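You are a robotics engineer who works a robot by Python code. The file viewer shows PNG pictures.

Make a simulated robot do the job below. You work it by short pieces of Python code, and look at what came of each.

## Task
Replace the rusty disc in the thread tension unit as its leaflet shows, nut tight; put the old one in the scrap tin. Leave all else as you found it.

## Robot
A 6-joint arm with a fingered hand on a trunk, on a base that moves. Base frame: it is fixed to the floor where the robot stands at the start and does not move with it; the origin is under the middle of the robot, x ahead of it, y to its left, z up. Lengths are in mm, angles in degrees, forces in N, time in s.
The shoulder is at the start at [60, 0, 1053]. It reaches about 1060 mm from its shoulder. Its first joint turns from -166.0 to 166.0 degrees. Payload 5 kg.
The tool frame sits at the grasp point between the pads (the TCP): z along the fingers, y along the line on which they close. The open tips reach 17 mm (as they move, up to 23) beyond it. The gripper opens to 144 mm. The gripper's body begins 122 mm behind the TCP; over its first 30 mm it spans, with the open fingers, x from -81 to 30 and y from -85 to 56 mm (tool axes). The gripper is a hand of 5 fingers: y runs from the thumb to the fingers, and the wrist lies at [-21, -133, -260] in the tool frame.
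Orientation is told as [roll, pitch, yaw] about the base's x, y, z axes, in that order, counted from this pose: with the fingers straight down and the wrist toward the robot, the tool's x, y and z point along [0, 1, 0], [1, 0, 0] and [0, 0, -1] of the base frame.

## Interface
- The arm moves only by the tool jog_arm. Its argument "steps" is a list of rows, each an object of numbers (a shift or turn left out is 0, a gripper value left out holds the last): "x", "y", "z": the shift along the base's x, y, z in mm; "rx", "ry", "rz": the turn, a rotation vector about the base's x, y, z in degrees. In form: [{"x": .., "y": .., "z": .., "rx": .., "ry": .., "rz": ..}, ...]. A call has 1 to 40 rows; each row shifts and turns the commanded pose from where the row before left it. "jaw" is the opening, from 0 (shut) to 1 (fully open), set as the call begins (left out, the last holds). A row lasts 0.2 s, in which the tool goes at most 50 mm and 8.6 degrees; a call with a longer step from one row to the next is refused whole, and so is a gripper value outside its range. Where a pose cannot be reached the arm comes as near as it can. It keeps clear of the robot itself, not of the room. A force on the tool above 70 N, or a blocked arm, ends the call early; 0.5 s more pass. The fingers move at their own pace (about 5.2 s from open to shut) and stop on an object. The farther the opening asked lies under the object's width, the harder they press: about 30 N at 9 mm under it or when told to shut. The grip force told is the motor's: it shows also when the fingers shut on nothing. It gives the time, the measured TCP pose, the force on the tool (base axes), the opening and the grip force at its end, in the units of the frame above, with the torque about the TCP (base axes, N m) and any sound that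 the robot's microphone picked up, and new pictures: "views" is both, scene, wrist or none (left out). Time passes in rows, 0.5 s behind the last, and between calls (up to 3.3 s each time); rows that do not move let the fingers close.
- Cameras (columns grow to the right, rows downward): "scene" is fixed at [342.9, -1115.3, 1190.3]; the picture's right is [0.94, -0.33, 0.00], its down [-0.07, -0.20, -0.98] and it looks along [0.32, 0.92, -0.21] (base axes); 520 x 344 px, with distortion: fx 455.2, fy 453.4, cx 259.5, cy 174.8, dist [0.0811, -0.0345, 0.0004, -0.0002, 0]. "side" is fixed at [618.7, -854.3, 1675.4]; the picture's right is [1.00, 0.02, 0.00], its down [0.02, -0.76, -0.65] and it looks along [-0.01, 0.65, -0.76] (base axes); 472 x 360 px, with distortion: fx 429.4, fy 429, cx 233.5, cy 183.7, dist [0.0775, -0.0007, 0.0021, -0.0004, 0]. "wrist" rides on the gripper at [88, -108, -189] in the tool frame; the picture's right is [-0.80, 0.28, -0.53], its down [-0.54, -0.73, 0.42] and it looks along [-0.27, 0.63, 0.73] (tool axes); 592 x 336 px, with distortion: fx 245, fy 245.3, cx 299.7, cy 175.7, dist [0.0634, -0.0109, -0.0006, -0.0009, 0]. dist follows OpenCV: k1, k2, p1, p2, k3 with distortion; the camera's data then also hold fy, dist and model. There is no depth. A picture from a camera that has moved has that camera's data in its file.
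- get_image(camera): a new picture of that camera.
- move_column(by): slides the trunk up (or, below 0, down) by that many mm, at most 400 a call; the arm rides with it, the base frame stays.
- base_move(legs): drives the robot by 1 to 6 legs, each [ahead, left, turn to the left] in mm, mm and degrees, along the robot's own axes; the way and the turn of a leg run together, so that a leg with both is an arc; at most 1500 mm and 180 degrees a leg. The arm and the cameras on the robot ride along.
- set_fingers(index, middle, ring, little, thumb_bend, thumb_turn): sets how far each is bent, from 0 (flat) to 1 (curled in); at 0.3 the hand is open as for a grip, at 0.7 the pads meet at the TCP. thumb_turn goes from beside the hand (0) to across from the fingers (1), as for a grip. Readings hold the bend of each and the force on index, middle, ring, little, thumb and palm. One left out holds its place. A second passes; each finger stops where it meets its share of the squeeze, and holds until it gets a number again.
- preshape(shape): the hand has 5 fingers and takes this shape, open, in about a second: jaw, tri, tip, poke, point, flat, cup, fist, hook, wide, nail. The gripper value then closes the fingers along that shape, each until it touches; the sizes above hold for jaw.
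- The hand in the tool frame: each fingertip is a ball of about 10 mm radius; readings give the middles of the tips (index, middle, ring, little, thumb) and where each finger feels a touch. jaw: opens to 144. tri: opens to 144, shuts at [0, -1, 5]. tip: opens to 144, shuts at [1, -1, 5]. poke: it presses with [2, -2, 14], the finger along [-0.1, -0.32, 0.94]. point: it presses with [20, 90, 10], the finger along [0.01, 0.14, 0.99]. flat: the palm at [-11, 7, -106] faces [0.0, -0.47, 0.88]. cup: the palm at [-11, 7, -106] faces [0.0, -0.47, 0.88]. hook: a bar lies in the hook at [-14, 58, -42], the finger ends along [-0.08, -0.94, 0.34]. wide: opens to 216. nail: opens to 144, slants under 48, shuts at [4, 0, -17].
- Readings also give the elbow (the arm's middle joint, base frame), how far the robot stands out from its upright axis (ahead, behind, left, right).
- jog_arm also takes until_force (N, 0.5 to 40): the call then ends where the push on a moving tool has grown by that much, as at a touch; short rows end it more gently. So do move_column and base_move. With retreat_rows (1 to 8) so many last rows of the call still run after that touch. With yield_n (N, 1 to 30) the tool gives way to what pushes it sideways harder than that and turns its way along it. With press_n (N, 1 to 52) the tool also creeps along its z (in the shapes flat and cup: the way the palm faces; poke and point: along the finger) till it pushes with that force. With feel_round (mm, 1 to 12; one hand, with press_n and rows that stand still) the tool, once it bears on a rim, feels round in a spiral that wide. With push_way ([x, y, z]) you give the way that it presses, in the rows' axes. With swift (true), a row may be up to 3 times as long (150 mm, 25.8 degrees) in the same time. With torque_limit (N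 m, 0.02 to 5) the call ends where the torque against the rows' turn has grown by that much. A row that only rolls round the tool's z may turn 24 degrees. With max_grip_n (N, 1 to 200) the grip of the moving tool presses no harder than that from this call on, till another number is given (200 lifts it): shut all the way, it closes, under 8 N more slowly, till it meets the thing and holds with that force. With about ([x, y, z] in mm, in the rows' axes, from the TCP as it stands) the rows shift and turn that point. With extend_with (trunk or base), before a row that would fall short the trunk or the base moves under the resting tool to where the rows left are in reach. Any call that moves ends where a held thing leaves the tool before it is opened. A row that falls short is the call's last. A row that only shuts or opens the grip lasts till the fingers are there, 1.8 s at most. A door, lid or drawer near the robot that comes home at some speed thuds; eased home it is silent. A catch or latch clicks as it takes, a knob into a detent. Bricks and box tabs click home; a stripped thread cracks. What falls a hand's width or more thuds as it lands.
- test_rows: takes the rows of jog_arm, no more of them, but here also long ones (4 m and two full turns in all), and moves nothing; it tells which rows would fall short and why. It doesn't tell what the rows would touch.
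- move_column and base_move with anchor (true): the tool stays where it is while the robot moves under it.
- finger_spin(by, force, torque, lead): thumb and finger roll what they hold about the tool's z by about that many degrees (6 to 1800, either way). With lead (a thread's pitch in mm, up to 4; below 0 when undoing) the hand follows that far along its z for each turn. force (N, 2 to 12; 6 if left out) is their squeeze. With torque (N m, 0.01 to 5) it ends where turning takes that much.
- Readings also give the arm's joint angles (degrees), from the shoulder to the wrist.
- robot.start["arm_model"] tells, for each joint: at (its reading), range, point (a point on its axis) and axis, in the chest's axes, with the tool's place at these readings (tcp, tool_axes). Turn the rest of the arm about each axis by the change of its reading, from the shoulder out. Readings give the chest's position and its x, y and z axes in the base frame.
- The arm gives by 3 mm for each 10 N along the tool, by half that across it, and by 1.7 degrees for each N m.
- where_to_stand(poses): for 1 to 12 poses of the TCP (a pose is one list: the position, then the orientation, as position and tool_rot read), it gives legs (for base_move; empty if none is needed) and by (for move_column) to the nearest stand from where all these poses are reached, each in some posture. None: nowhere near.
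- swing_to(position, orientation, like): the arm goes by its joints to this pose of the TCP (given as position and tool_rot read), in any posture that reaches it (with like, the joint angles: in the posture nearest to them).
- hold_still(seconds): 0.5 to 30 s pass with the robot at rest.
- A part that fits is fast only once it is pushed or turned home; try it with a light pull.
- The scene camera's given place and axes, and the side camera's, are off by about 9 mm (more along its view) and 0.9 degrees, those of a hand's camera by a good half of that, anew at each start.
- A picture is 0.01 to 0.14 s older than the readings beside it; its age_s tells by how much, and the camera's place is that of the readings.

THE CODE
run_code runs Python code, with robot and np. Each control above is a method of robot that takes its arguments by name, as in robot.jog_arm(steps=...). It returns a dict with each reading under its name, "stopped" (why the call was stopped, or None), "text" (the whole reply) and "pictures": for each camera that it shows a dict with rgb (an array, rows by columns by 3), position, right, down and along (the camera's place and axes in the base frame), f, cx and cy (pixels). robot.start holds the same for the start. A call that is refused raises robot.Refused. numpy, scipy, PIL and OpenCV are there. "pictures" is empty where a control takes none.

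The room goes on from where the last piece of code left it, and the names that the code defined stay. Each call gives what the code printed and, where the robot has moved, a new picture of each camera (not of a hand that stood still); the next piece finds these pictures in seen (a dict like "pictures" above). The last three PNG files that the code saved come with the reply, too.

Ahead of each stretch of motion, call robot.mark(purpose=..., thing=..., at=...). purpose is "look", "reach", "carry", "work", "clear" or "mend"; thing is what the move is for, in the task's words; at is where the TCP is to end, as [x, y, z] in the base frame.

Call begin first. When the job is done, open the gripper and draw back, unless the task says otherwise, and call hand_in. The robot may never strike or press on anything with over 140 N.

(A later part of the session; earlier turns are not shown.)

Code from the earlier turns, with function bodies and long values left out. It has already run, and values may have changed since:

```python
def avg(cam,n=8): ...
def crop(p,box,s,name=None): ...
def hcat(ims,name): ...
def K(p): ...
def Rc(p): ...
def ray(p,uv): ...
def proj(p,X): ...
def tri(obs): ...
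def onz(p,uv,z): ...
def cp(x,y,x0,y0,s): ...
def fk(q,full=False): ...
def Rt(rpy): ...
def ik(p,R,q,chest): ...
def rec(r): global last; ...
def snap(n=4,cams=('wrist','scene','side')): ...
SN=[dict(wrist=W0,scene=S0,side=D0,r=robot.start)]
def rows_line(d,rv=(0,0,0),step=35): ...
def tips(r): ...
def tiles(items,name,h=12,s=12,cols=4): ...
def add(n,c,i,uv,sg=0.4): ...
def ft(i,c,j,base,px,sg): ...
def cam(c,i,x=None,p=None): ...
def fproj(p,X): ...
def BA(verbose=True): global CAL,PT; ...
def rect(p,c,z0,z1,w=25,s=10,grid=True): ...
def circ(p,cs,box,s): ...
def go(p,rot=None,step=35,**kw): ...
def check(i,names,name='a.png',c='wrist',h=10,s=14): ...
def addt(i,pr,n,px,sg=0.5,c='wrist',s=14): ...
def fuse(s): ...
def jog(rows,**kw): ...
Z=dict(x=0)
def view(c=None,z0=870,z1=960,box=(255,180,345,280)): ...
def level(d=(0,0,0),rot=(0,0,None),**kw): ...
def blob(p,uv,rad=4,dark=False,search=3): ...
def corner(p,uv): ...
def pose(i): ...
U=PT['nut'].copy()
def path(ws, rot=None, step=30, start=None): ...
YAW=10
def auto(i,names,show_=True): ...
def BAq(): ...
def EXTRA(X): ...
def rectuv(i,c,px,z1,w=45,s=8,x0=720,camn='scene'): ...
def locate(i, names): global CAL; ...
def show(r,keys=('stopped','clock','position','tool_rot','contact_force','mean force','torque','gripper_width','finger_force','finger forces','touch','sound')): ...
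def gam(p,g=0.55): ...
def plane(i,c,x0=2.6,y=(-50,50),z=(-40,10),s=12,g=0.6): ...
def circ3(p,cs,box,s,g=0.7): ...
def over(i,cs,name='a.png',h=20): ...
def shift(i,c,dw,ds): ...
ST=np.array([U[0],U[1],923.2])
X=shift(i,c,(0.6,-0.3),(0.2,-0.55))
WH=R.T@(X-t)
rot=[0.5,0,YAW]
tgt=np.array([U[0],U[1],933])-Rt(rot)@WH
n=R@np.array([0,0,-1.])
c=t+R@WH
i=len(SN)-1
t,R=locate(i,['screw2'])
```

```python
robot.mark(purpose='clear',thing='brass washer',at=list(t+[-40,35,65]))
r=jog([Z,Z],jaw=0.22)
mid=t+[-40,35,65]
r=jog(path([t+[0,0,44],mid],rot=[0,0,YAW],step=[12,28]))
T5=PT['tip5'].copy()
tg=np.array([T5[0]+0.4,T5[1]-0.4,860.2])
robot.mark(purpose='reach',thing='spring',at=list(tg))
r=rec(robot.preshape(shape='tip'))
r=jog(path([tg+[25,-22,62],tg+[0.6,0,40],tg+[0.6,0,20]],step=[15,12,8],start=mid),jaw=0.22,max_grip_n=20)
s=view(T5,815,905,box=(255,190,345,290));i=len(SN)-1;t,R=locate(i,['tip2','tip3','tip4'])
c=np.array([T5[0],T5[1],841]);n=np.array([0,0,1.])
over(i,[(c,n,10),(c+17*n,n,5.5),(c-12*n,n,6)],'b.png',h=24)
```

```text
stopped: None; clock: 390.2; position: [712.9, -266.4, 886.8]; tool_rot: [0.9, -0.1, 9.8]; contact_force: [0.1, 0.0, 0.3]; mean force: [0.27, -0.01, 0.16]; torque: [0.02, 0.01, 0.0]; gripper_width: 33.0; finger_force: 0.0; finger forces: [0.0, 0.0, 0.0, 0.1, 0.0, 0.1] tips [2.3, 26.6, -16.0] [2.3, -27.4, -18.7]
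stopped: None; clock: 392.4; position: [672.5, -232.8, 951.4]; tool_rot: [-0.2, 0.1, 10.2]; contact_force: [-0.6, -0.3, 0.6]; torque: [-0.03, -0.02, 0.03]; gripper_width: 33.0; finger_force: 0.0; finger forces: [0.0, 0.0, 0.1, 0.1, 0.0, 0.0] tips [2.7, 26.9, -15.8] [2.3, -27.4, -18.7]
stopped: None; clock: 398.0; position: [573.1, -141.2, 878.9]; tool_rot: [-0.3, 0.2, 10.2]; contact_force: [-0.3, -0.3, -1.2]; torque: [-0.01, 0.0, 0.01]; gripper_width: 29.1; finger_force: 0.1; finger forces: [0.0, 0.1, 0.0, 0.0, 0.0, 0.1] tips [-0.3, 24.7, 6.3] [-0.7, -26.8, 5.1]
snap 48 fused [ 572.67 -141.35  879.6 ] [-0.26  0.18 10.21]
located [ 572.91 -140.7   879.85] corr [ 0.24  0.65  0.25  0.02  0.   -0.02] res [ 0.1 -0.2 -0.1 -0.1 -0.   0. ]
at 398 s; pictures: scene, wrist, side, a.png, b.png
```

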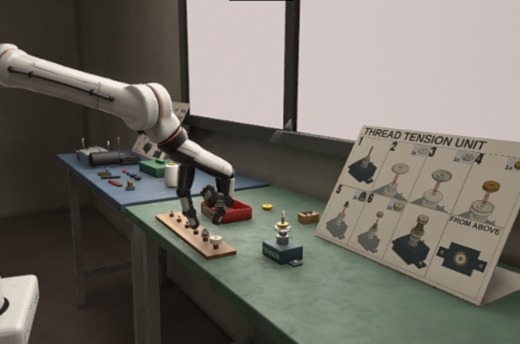

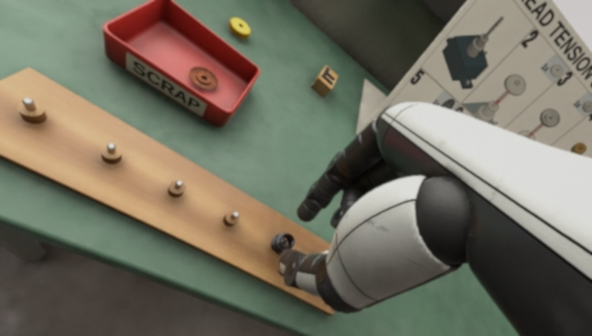

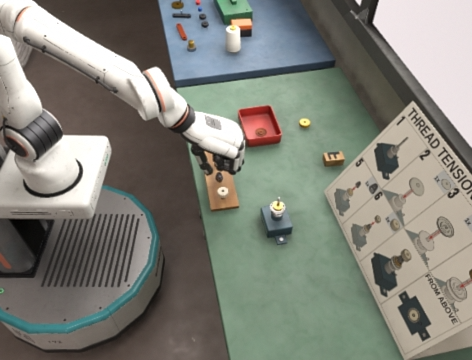

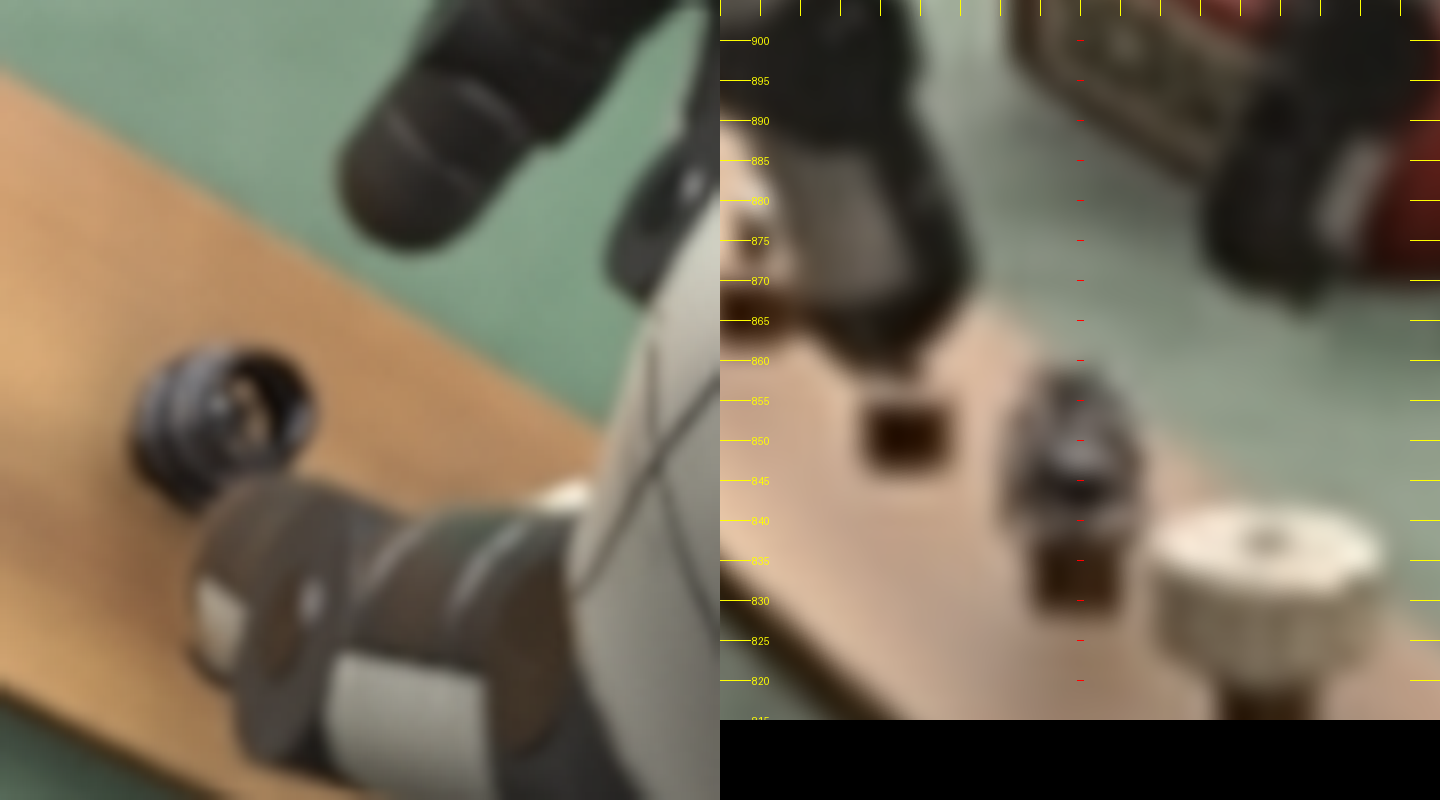

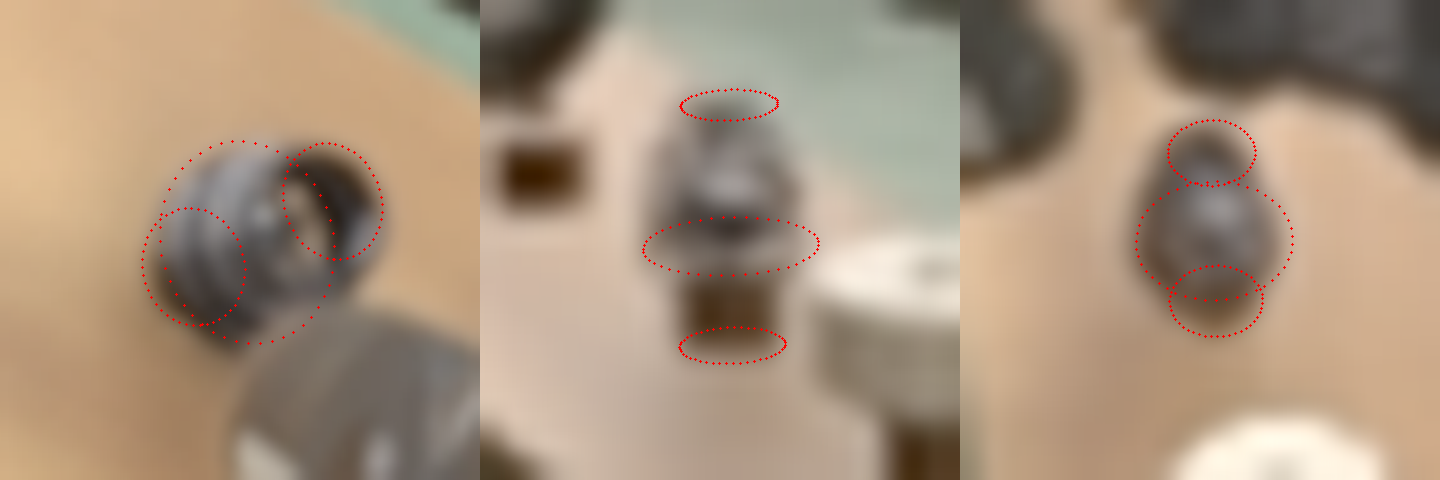

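```python
X=np.array([T5[0]-0.7,T5[1]+0.2,840.5]);SH=np.array([0.6,-0.5,19.5])
tg=X-R@SH;d=tg-t;print(d)
r=jog([dict(x=d[0]*0.8,y=d[1]*0.8,z=d[2]/4)]+[dict(z=d[2]/4)]*3,jaw=0.17)
r=jog([Z]*5,jaw=0,max_grip_n=5)
tc=r.get('touch')
if tc and tc[0] and tc[4]:
    robot.mark(purpose='carry',thing='spring',at=[U[0]+0.6,U[1]-0.5,916])
    r=jog([dict(z=1.5),dict(z=2.5),dict(z=3)])
s=view(T5,815,905,box=(255,180,345,280));i=len(SN)-1;t,R=locate(i,['tip2','tip3','tip4'])
```

```text
[ -1.42   0.86 -19.85]
stopped: None; clock: 399.3; position: [571.6, -140.7, 860.6]; tool_rot: [-0.3, 0.2, 10.2]; contact_force: [0.4, 0.4, -0.5]; torque: [-0.01, -0.05, 0.02]; gripper_width: 25.7; finger_force: 0.1; finger forces: [0.0, 0.0, 0.1, 0.1, 0.0, 0.1] tips [-0.3, 24.7, 6.3] [-0.7, -26.9, 4.9]
stopped: None; clock: 401.0; position: [571.4, -140.8, 860.4]; tool_rot: [-0.3, 0.2, 10.2]; contact_force: [0.5, 0.4, 1.7]; mean force: [-0.09, 0.02, 0.67]; torque: [0.0, -0.02, -0.01]; gripper_width: 5.3; finger_force: 5.4; finger forces: [7.2, 0.1, 0.0, 0.0, 7.4, 0.0]; touch: [[0.9, 7.1, 8.6], None, None, None, [0.6, -7.8, 6.4]] tips [1.2, 13.6, 6.0] [-0.2, -16.7, 4.9]
stopped: None; clock: 402.0; position: [571.4, -139.5, 867.4]; tool_rot: [-0.3, 0.2, 10.2]; contact_force: [0.6, 0.1, -0.1]; torque: [-0.04, -0.02, -0.04]; gripper_width: 5.3; finger_force: 4.8; finger forces: [7.0, 0.0, 0.0, 0.1, 7.1, 0.0]; touch: [[0.6, 7.2, 8.3], None, None, None, [0.1, -7.8, 5.7]] tips [0.8, 15.1, 6.3] [-0.2, -16.7, 4.9]
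snap 49 fused [ 571.43 -140.18  867.59] [-0.28  0.19 10.21]
located [ 572.02 -140.18  867.91] corr [ 0.59  0.    0.32  0.02 -0.   -0.03] res [ 0.1 -0.2  0.1 -0.1 -0.   0.1]
at 402 s; pictures: scene, wrist, side, a.png
```

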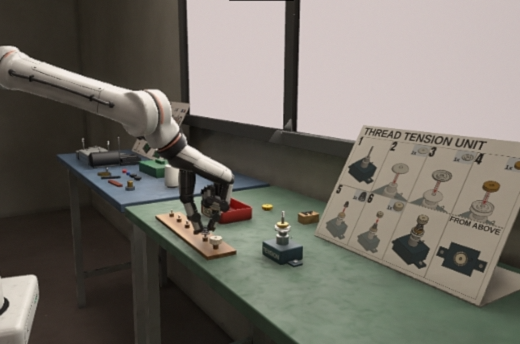

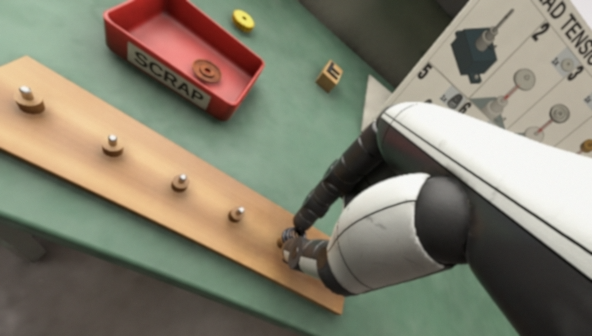

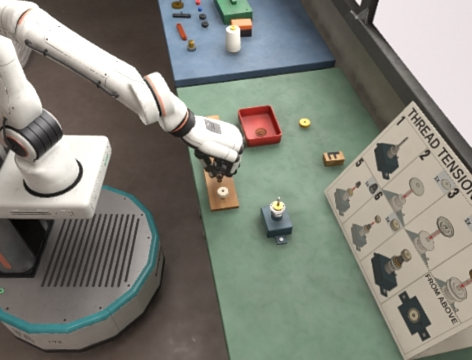

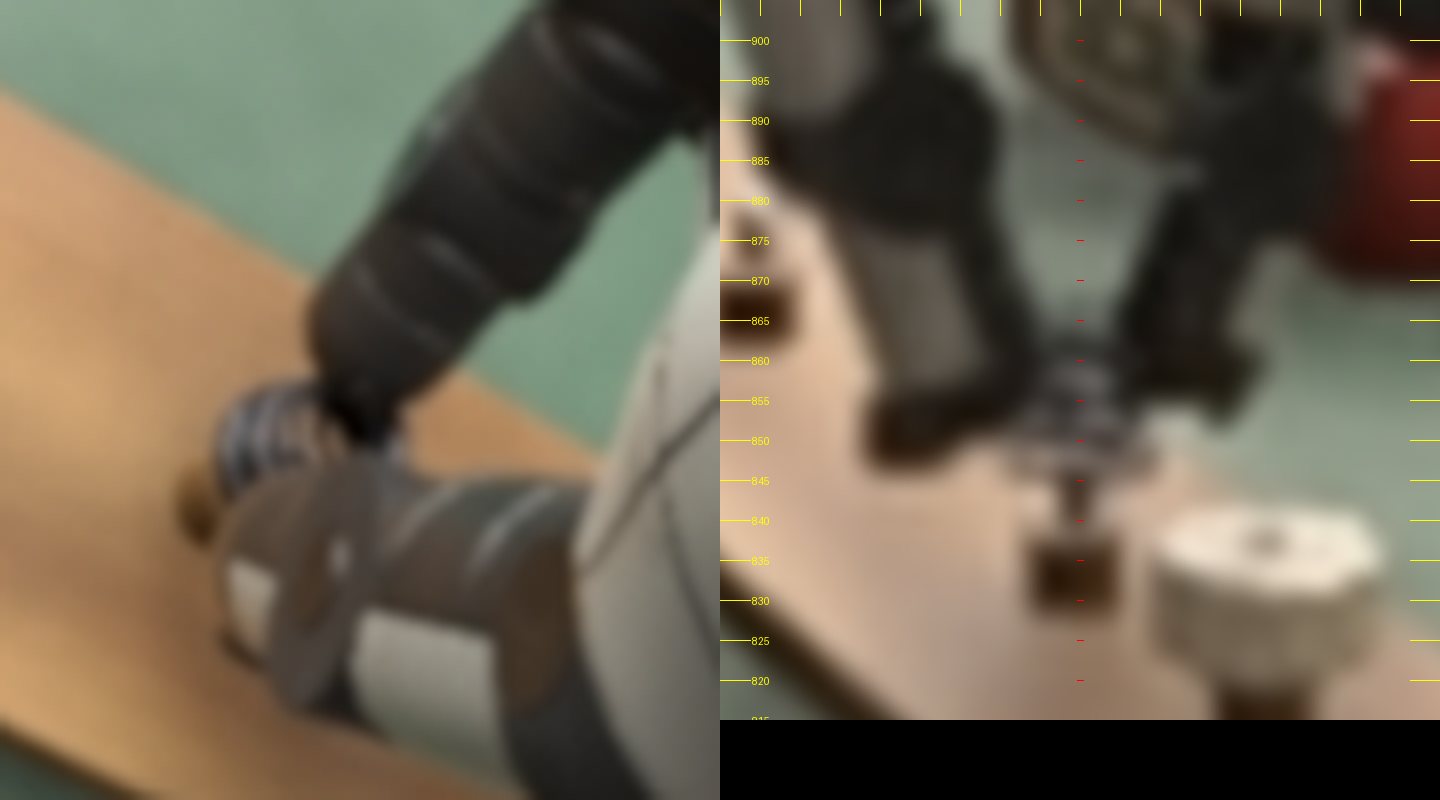

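```python
SH=np.array([0.6,-0.5,20.0]);rot=[0,0,YAW]
tgt=np.array([U[0],U[1],930])-Rt(rot)@SH+[-0.4,0.5,0];print(tgt)
r=jog(path([t+[0,0,12],t+[8,-7,38],[650,-205,950],tgt+[-12,10,12],tgt],rot=rot,step=[6,14,26,24,10]))
s=view(box=(255,180,345,280));i=len(SN)-1;t,R=locate(i,['screw2'])
n=R@np.array([0,0,-1.]);c=t+R@SH;print(c-U,n)
over(i,[(c,n,10),(c+16.5*n,n,5.5),(ST,[0,0,1],2.5),([U[0],U[1],896.3],[0,0,1],12)],'b.png',h=24)
```

```text
[ 710.61 -264.75  950.  ]
stopped: None; clock: 406.5; position: [709.9, -265.1, 949.5]; tool_rot: [0.0, -0.2, 10.0]; contact_force: [0.2, -0.8, 0.3]; torque: [-0.01, 0.03, 0.01]; gripper_width: 5.3; finger_force: 4.8; finger forces: [6.9, 0.1, 0.0, 0.0, 7.0, 0.0]; touch: [[0.5, 7.2, 7.1], None, None, None, [-0.4, -7.7, 6.0]] tips [1.2, 13.7, 5.6] [0.2, -16.5, 4.8]
snap 50 fused [ 709.74 -264.26  949.6 ] [-0.04 -0.2   9.95]
located [ 710.01 -264.17  949.69] corr [ 0.27  0.1   0.09  0.   -0.01 -0.  ] res [ 0.  -0.1]
[-0.92  1.09  0.56] [-0.  0.  1.]
at 407 s; pictures: scene, wrist, side, a.png, b.png
```

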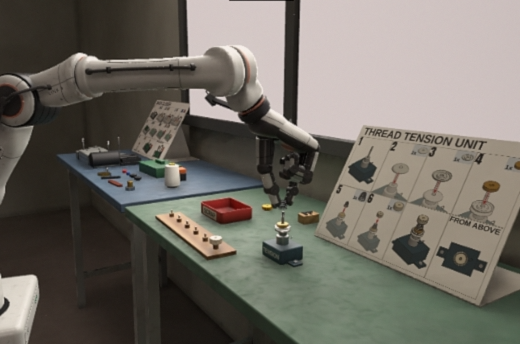

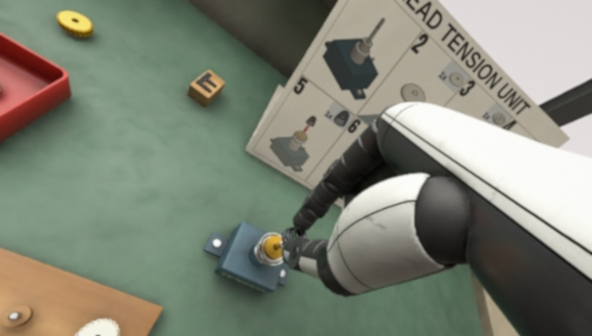

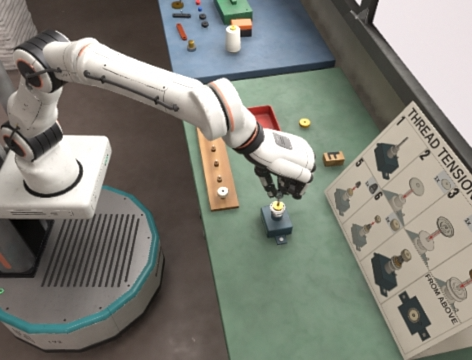

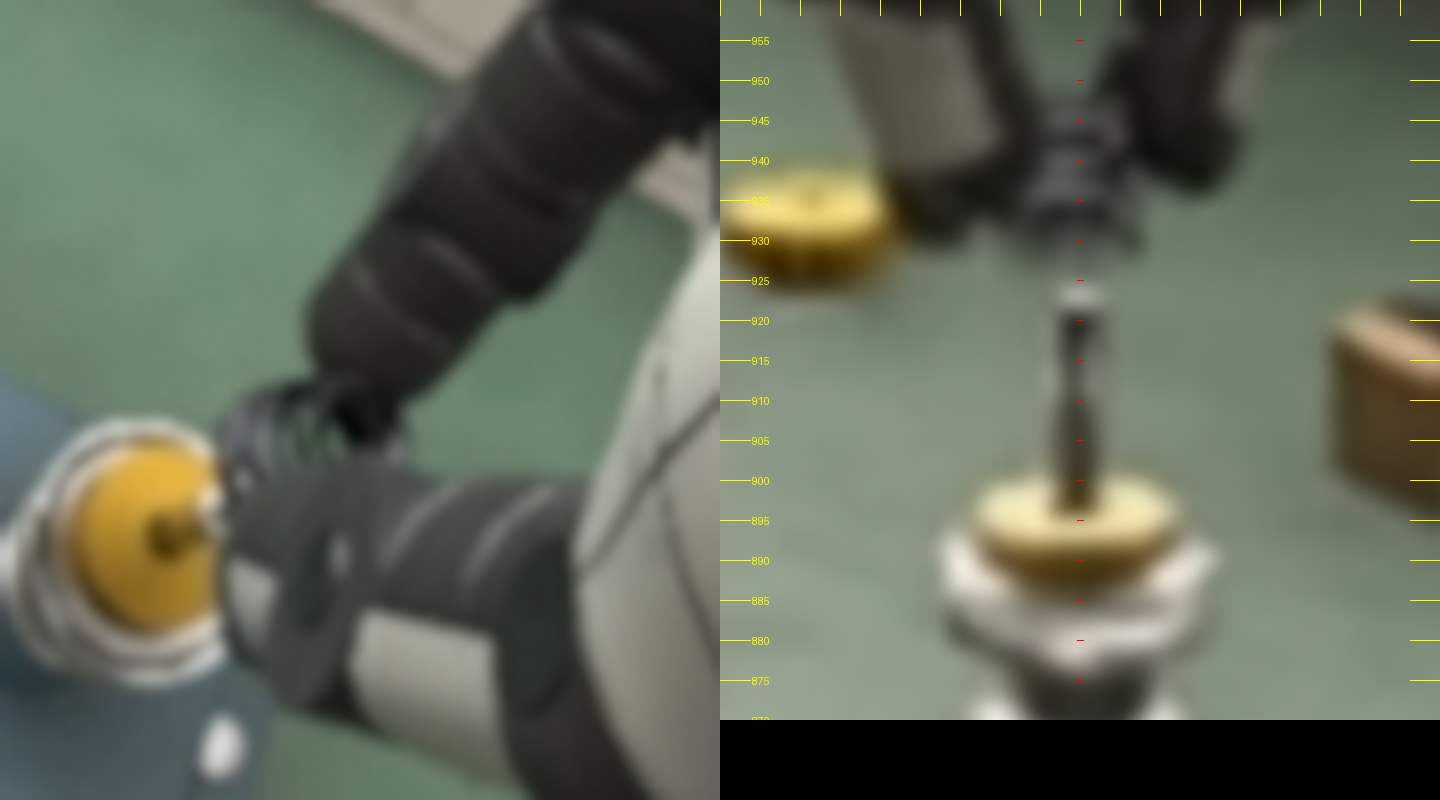

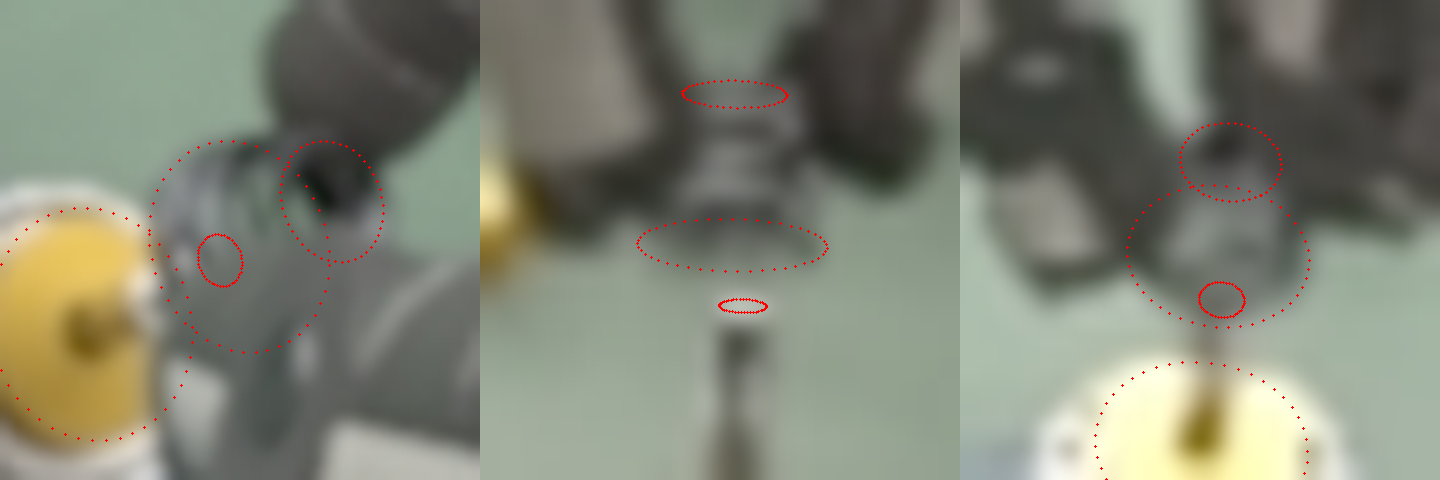

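```python
r=jog([dict(x=0.7,y=-0.9,z=-1.5),dict(z=-1.5)]+[dict(z=-1.2)]*7+[dict(z=-2)]*9+[dict(z=-1.2)]*7,until_force=2.5)
s=view(box=(255,180,345,280));i=len(SN)-1;t,R=locate(i,['screw2']);print(t+R@SH)
```

```text
stopped: stopped in row 23: the force on the tool changed by as much as was asked; the commanded pose now lies on the row's line, as far along as the tool got; clock: 411.7; position: [710.9, -265.6, 917.2]; tool_rot: [0.0, -0.2, 10.0]; contact_force: [-0.2, -0.2, 1.4]; torque: [-0.01, -0.01, -0.02]; gripper_width: 4.9; finger_force: 5.3; finger forces: [6.9, 0.0, 0.0, 0.0, 6.7, 0.0]; touch: [[0.7, 8.7, 7.9], None, None, None, [0.1, -7.8, 5.7]] tips [1.5, 14.7, 6.2] [0.2, -16.5, 4.8]
snap 51 fused [ 710.63 -265.4   916.6 ] [-0.01 -0.21  9.93]
located [ 711.08 -265.71  916.8 ] corr [ 0.45 -0.31  0.2  -0.01 -0.01 -0.01] res [ 0.3 -0.1]
[ 710.57 -265.2   896.8 ]
at 412 s; pictures: scene, wrist, side, a.png
```

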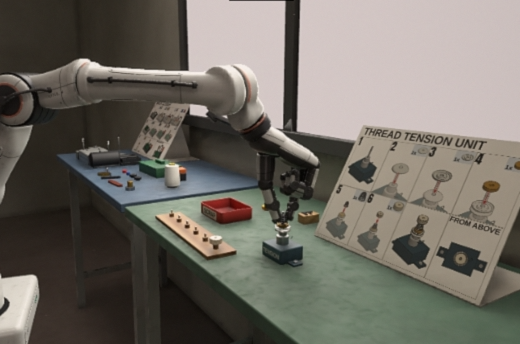

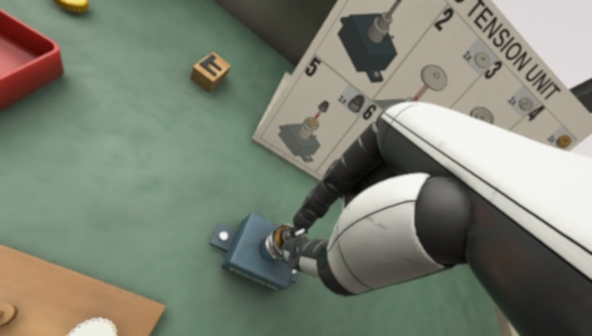

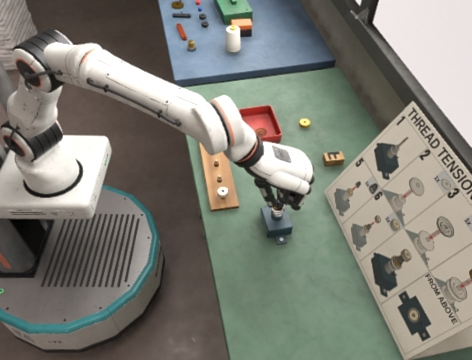

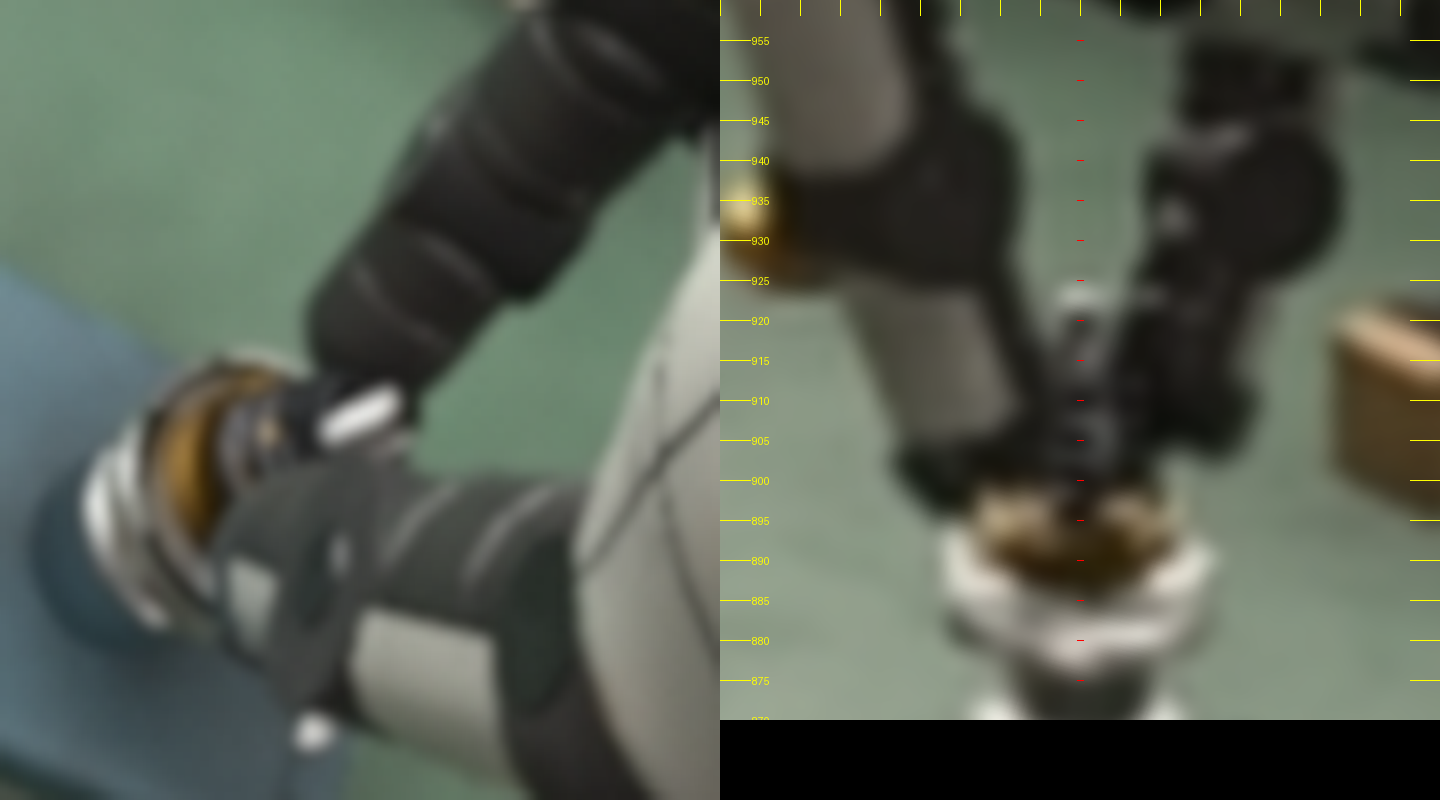

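```python
robot.mark(purpose='clear',thing='spring',at=list(t+[0,0,32]))
r=jog([Z,Z],jaw=0.28)
T6=PT['tip6'].copy()
tg=np.array([T6[0]+0.3,T6[1]-0.4,853.8])
robot.mark(purpose='reach',thing='nut',at=list(tg))
r=jog(path([t+[0,0,32],t+[-35,20,38],tg+[14,-8,50],tg+[0.6,0,20]],rot=[0,0,YAW],step=[12,25,30,12]))
s=view(T6,815,905,box=(255,190,345,290));i=len(SN)-1;t,R=locate(i,['tip2','tip3','tip4','tip5'])
c=np.array([T6[0],T6[1],855.3]);n=np.array([0,0,1.])
over(i,[(c,n,13.7),(c-12*n,n,13.7),(c,n,2.7)],'b.png',h=24)
hcat([rect(cam('scene',i),U,865,930,w=22,s=12),rect(cam('scene',9),U,865,930,w=22,s=12),crop(s['side'],(263,190,293,230),16)],'c.png')
```

```text
stopped: None; clock: 413.6; position: [710.7, -265.6, 916.8]; tool_rot: [0.0, -0.2, 10.0]; contact_force: [0.9, -0.2, -0.3]; mean force: [-0.04, -0.22, 0.52]; torque: [0.04, -0.02, -0.03]; gripper_width: 40.7; finger_force: 0.1; finger forces: [0.0, 0.1, 0.0, 0.0, 0.0, 0.0] tips [0.2, 31.2, 6.8] [0.5, -33.0, 4.7]
stopped: None; clock: 417.0; position: [583.4, -194.5, 873.3]; tool_rot: [0.1, 0.0, 9.9]; contact_force: [0.5, 0.2, -0.4]; torque: [0.0, -0.03, -0.04]; gripper_width: 40.5; finger_force: 0.1; finger forces: [0.0, 0.0, 0.0, 0.0, 0.0, 0.1] tips [0.2, 31.2, 6.8] [0.5, -33.0, 4.7]
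snap 52 fused [ 582.92 -193.97  873.49] [ 0.09 -0.04  9.89]
located [ 583.07 -193.98  873.69] corr [ 0.15 -0.01  0.19  0.02  0.   -0.02] res [-0.  -0.1  0.1 -0.1 -0.   0.1  0.   0.1]
at 417 s; pictures: scene, wrist, side, a.png, b.png, c.png
```

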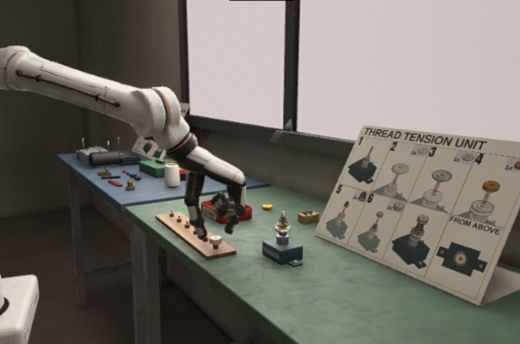

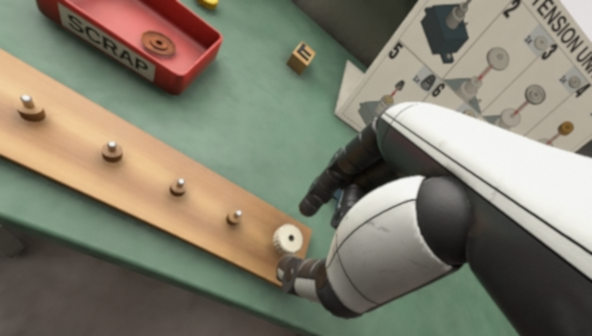

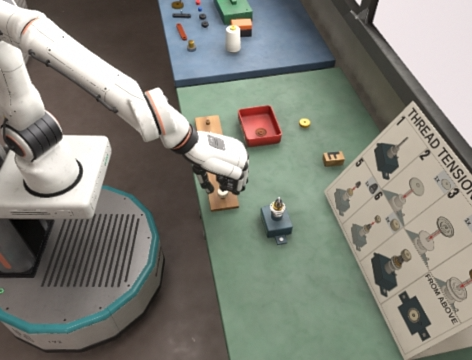

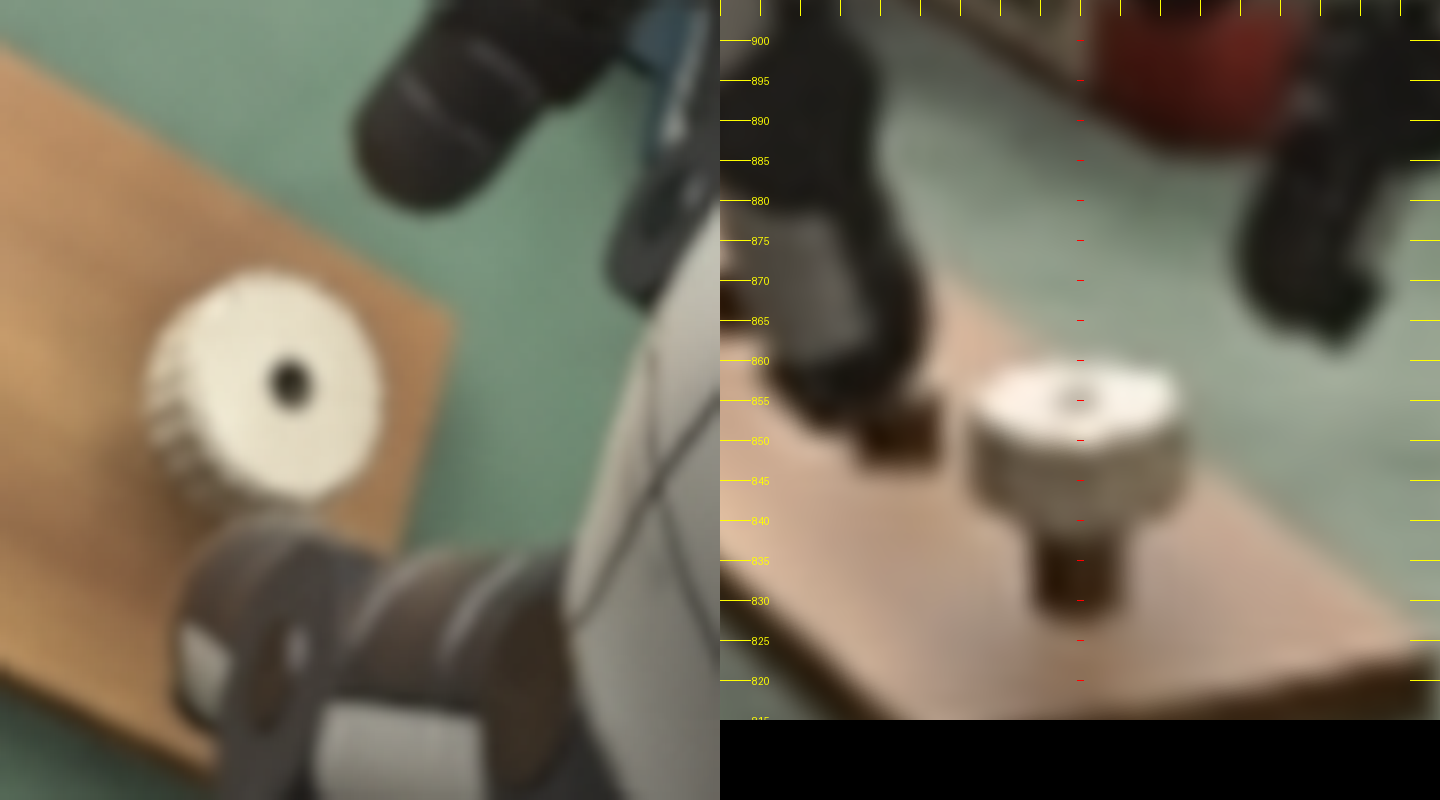

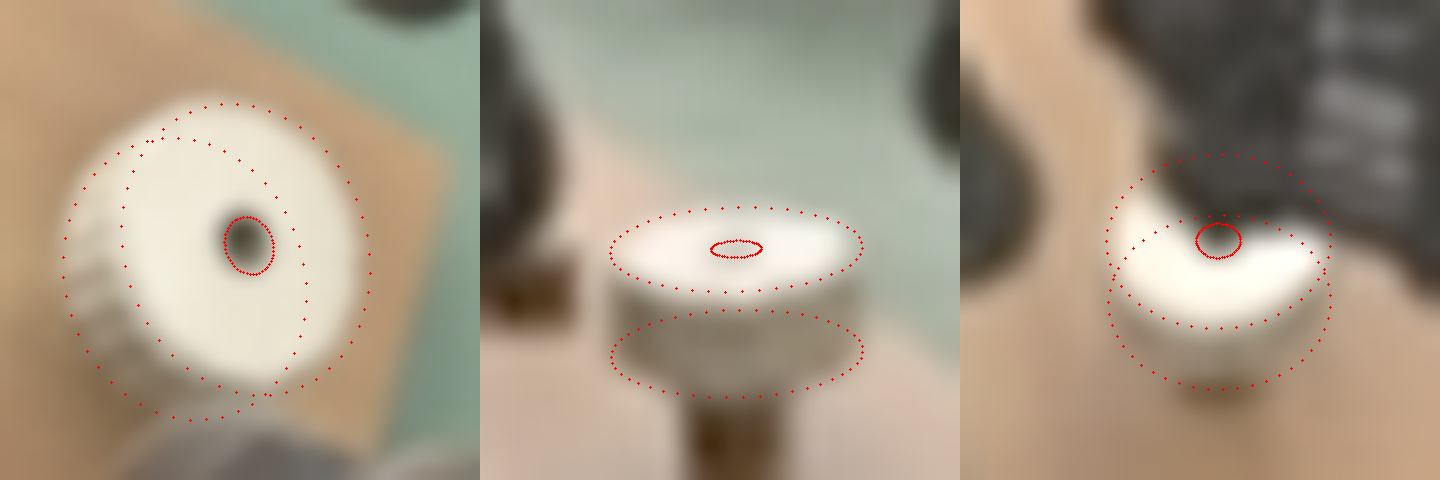

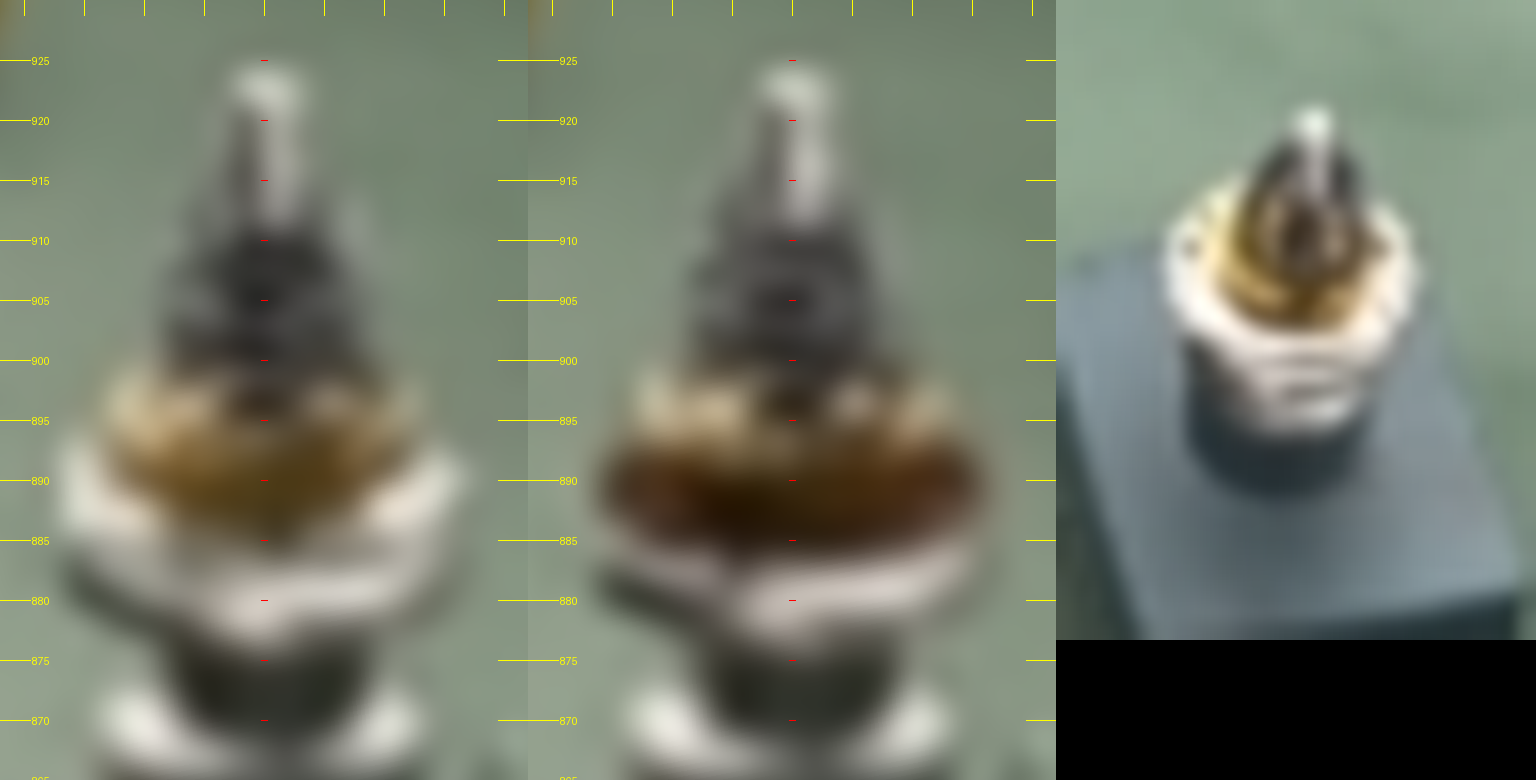

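```python
X=shift(i,c,(-0.7,-0.8),(-0.1,0.05));NH=np.array([0.5,-0.5,-1.4])
tg=X-R@NH;d=tg-t;print(d)
r=jog([dict(x=d[0],y=d[1],z=d[2]/4)]+[dict(z=d[2]/4)]*3,jaw=0.25)
r=jog([Z]*5,jaw=0,max_grip_n=7)
s=view(T6,815,905,box=(255,180,345,280));i=len(SN)-1;t,R=locate(i,['tip2','tip3','tip4','tip5']);NH=R.T@(X-t);print(NH)
tc=r.get('touch')
if tc and tc[0] and tc[4] and abs(NH[0]-0.5)<1.2:
    rot=[0,0,YAW]
    tgt=np.array([U[0],U[1],944])-Rt(rot)@NH;print(tgt)
    robot.mark(purpose='carry',thing='nut',at=[tgt[0],tgt[1],931.5])
    r=jog([dict(z=1.5),dict(z=2.5)]+path([t+[0,0,18],t+[8,-5,44],[650,-232,945],tgt+[-12,7,12],tgt],rot=rot,step=[5,14,26,24,10],start=t+[0,0,4]))
    s=view(box=(255,180,345,280));i=len(SN)-1;t,R=locate(i,['screw2','tip5'])
    n=R@np.array([0,0,-1.]);c=t+R@NH;print(c-U,n)
    over(i,[(c,n,13.7),(c-12*n,n,13.7),(c,n,2.7),(ST,[0,0,1],2.5)],'b.png',h=24)
```

```text
centre [ 582.21 -192.74  854.97] [array([-0.1,  0.1]), array([ 0.1, -0.1])]
[ -0.29   0.84 -20.11]
stopped: None; clock: 418.2; position: [580.9, -192.7, 853.7]; tool_rot: [0.1, 0.1, 9.9]; contact_force: [-0.2, -0.7, -0.3]; torque: [0.01, -0.01, -0.01]; gripper_width: 35.5; finger_force: 0.2; finger forces: [0.1, 0.0, 0.1, 0.0, 0.1, 0.1] tips [1.1, 28.6, 6.3] [0.6, -29.0, 4.0]
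stopped: None; clock: 420.2; position: [580.9, -192.6, 854.1]; tool_rot: [0.1, 0.0, 9.9]; contact_force: [0.3, -0.1, 0.5]; mean force: [-0.11, -0.1, 0.04]; torque: [-0.03, -0.02, 0.02]; gripper_width: 24.1; finger_force: 6.9; finger forces: [6.0, 0.1, 0.1, 0.0, 5.9, 0.0]; touch: [[1.2, 12.5, 5.5], None, None, None, [-0.7, -14.4, 4.4]] tips [1.3, 20.9, 6.3] [0.2, -24.2, 3.9]
snap 53 fused [ 581.61 -191.99  854.48] [0.08 0.02 9.89]
located [ 582.21 -192.45  854.6 ] corr [ 0.6  -0.47  0.12  0.01  0.   -0.04] res [ 0.1 -0.2 -0.   0.1  0.2  0.1 -0.1 -0. ]
[-0.28 -0.05 -0.37]
[ 710.41 -264.47  943.63]
stopped: None; clock: 424.6; position: [710.9, -264.8, 942.5]; tool_rot: [0.2, 0.1, 9.9]; contact_force: [0.5, -0.1, -0.8]; torque: [0.02, -0.01, 0.02]; gripper_width: 24.1; finger_force: 7.1; finger forces: [6.2, 0.0, 0.1, 0.0, 6.1, 0.1]; touch: [[1.5, 13.3, 5.8], None, None, None, [-0.4, -14.9, 3.7]] tips [1.3, 20.9, 6.3] [0.8, -23.2, 4.1]
snap 54 fused [ 710.65 -264.62  943.06] [0.15 0.09 9.91]
located [ 710.7  -264.64  942.63] corr [ 0.05 -0.02 -0.43 -0.01 -0.   -0.01] res [-0.4  0.2  0.1 -0.1]
[ 0.29 -0.17 13.88] [ 0. -0.  1.]
at 425 s; pictures: scene, wrist, side, a.png, b.png
```

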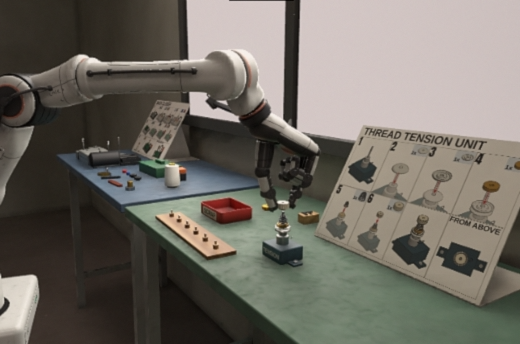

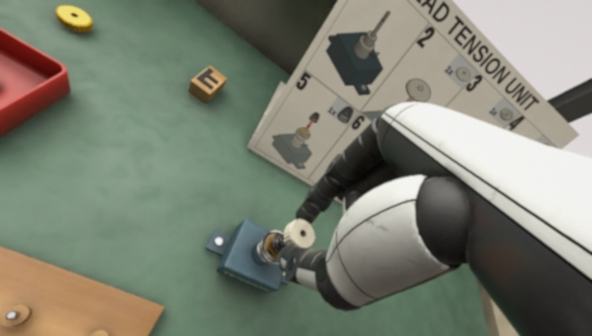

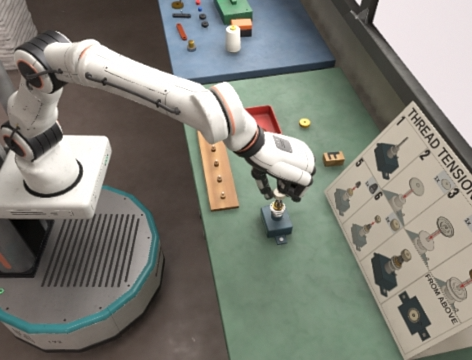

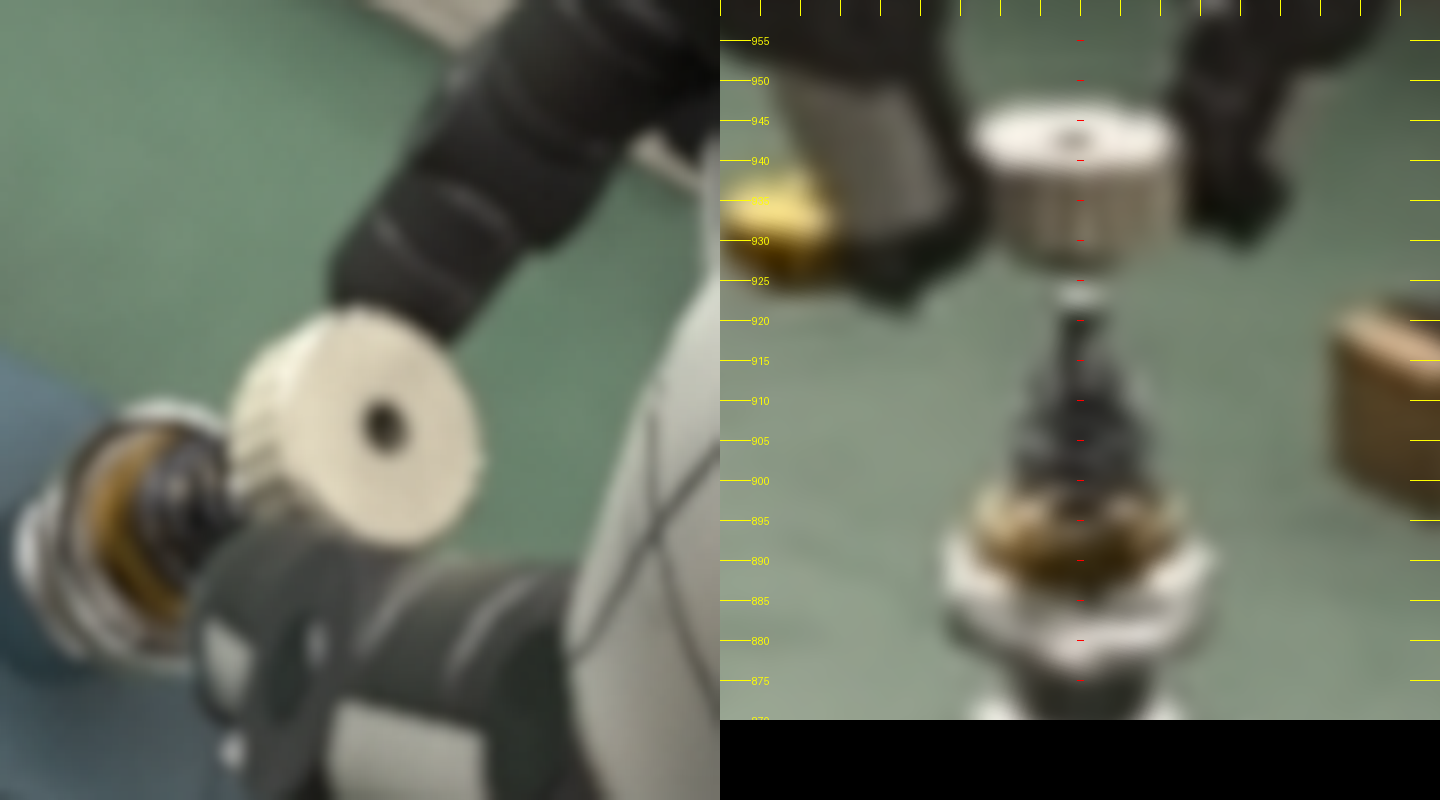

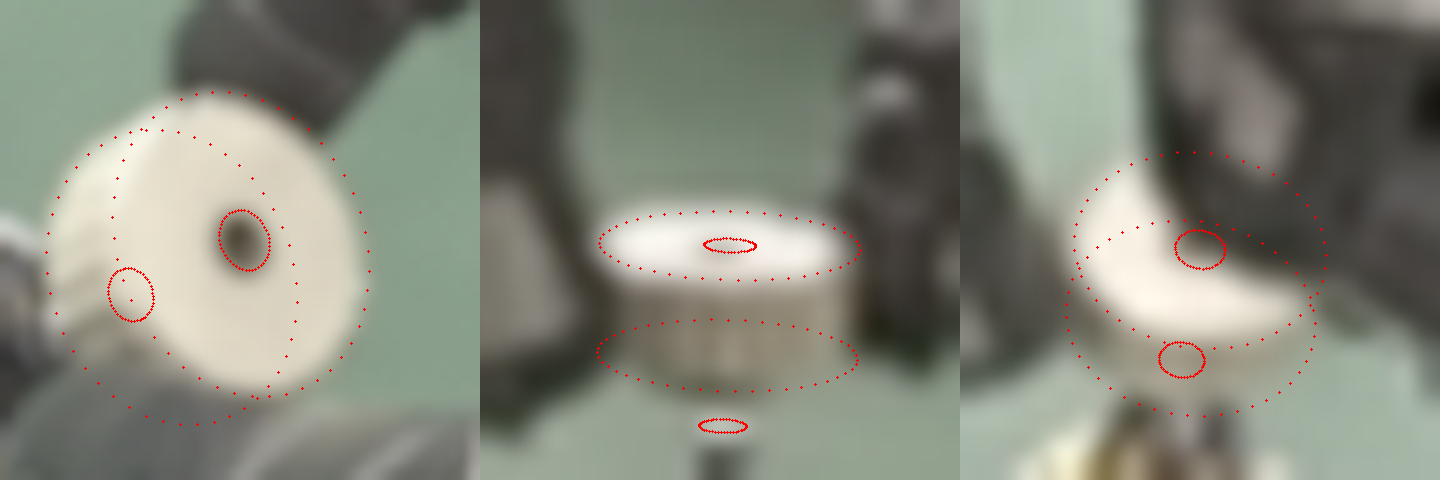

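```python
X=shift(i,c,(-0.3,0.2),(-0.3,0.1));NH=R.T@(X-t);print(X-U)
r=jog([dict(x=0.15,z=-1.2)]+[dict(z=-1.0)]*14,until_force=3)
s=view(box=(255,180,345,280));i=len(SN)-1;t,R=locate(i,['screw2']);print(t+R@NH)
```

```text
centre [ 710.24 -264.75  942.88] [array([-0.1,  0.1]), array([ 0.1, -0. ])]
[-0.17  0.   13.76]
stopped: stopped in row 11: the force on the tool changed by as much as was asked; the commanded pose now lies on the row's line, as far along as the tool got; clock: 427.3; position: [711.6, -264.5, 933.2]; tool_rot: [0.2, 0.0, 9.9]; contact_force: [0.8, -0.3, -0.9]; torque: [0.03, -0.05, -0.03]; gripper_width: 24.2; finger_force: 7.2; finger forces: [6.2, 0.0, 0.0, 0.0, 5.7, 0.0]; touch: [[-0.2, 14.4, 6.5], None, None, None, [-0.8, -13.6, 4.9]] tips [0.6, 20.6, 5.6] [1.1, -22.9, 5.1]
snap 55 fused [ 710.88 -264.42  933.37] [ 0.18 -0.01  9.86]
located [ 710.59 -264.66  933.28] corr [-0.29 -0.24 -0.09 -0.01  0.01  0.  ] res [0.  0.2]
[ 710.12 -264.77  933.53]
at 427 s; pictures: scene, wrist, side, a.png
```

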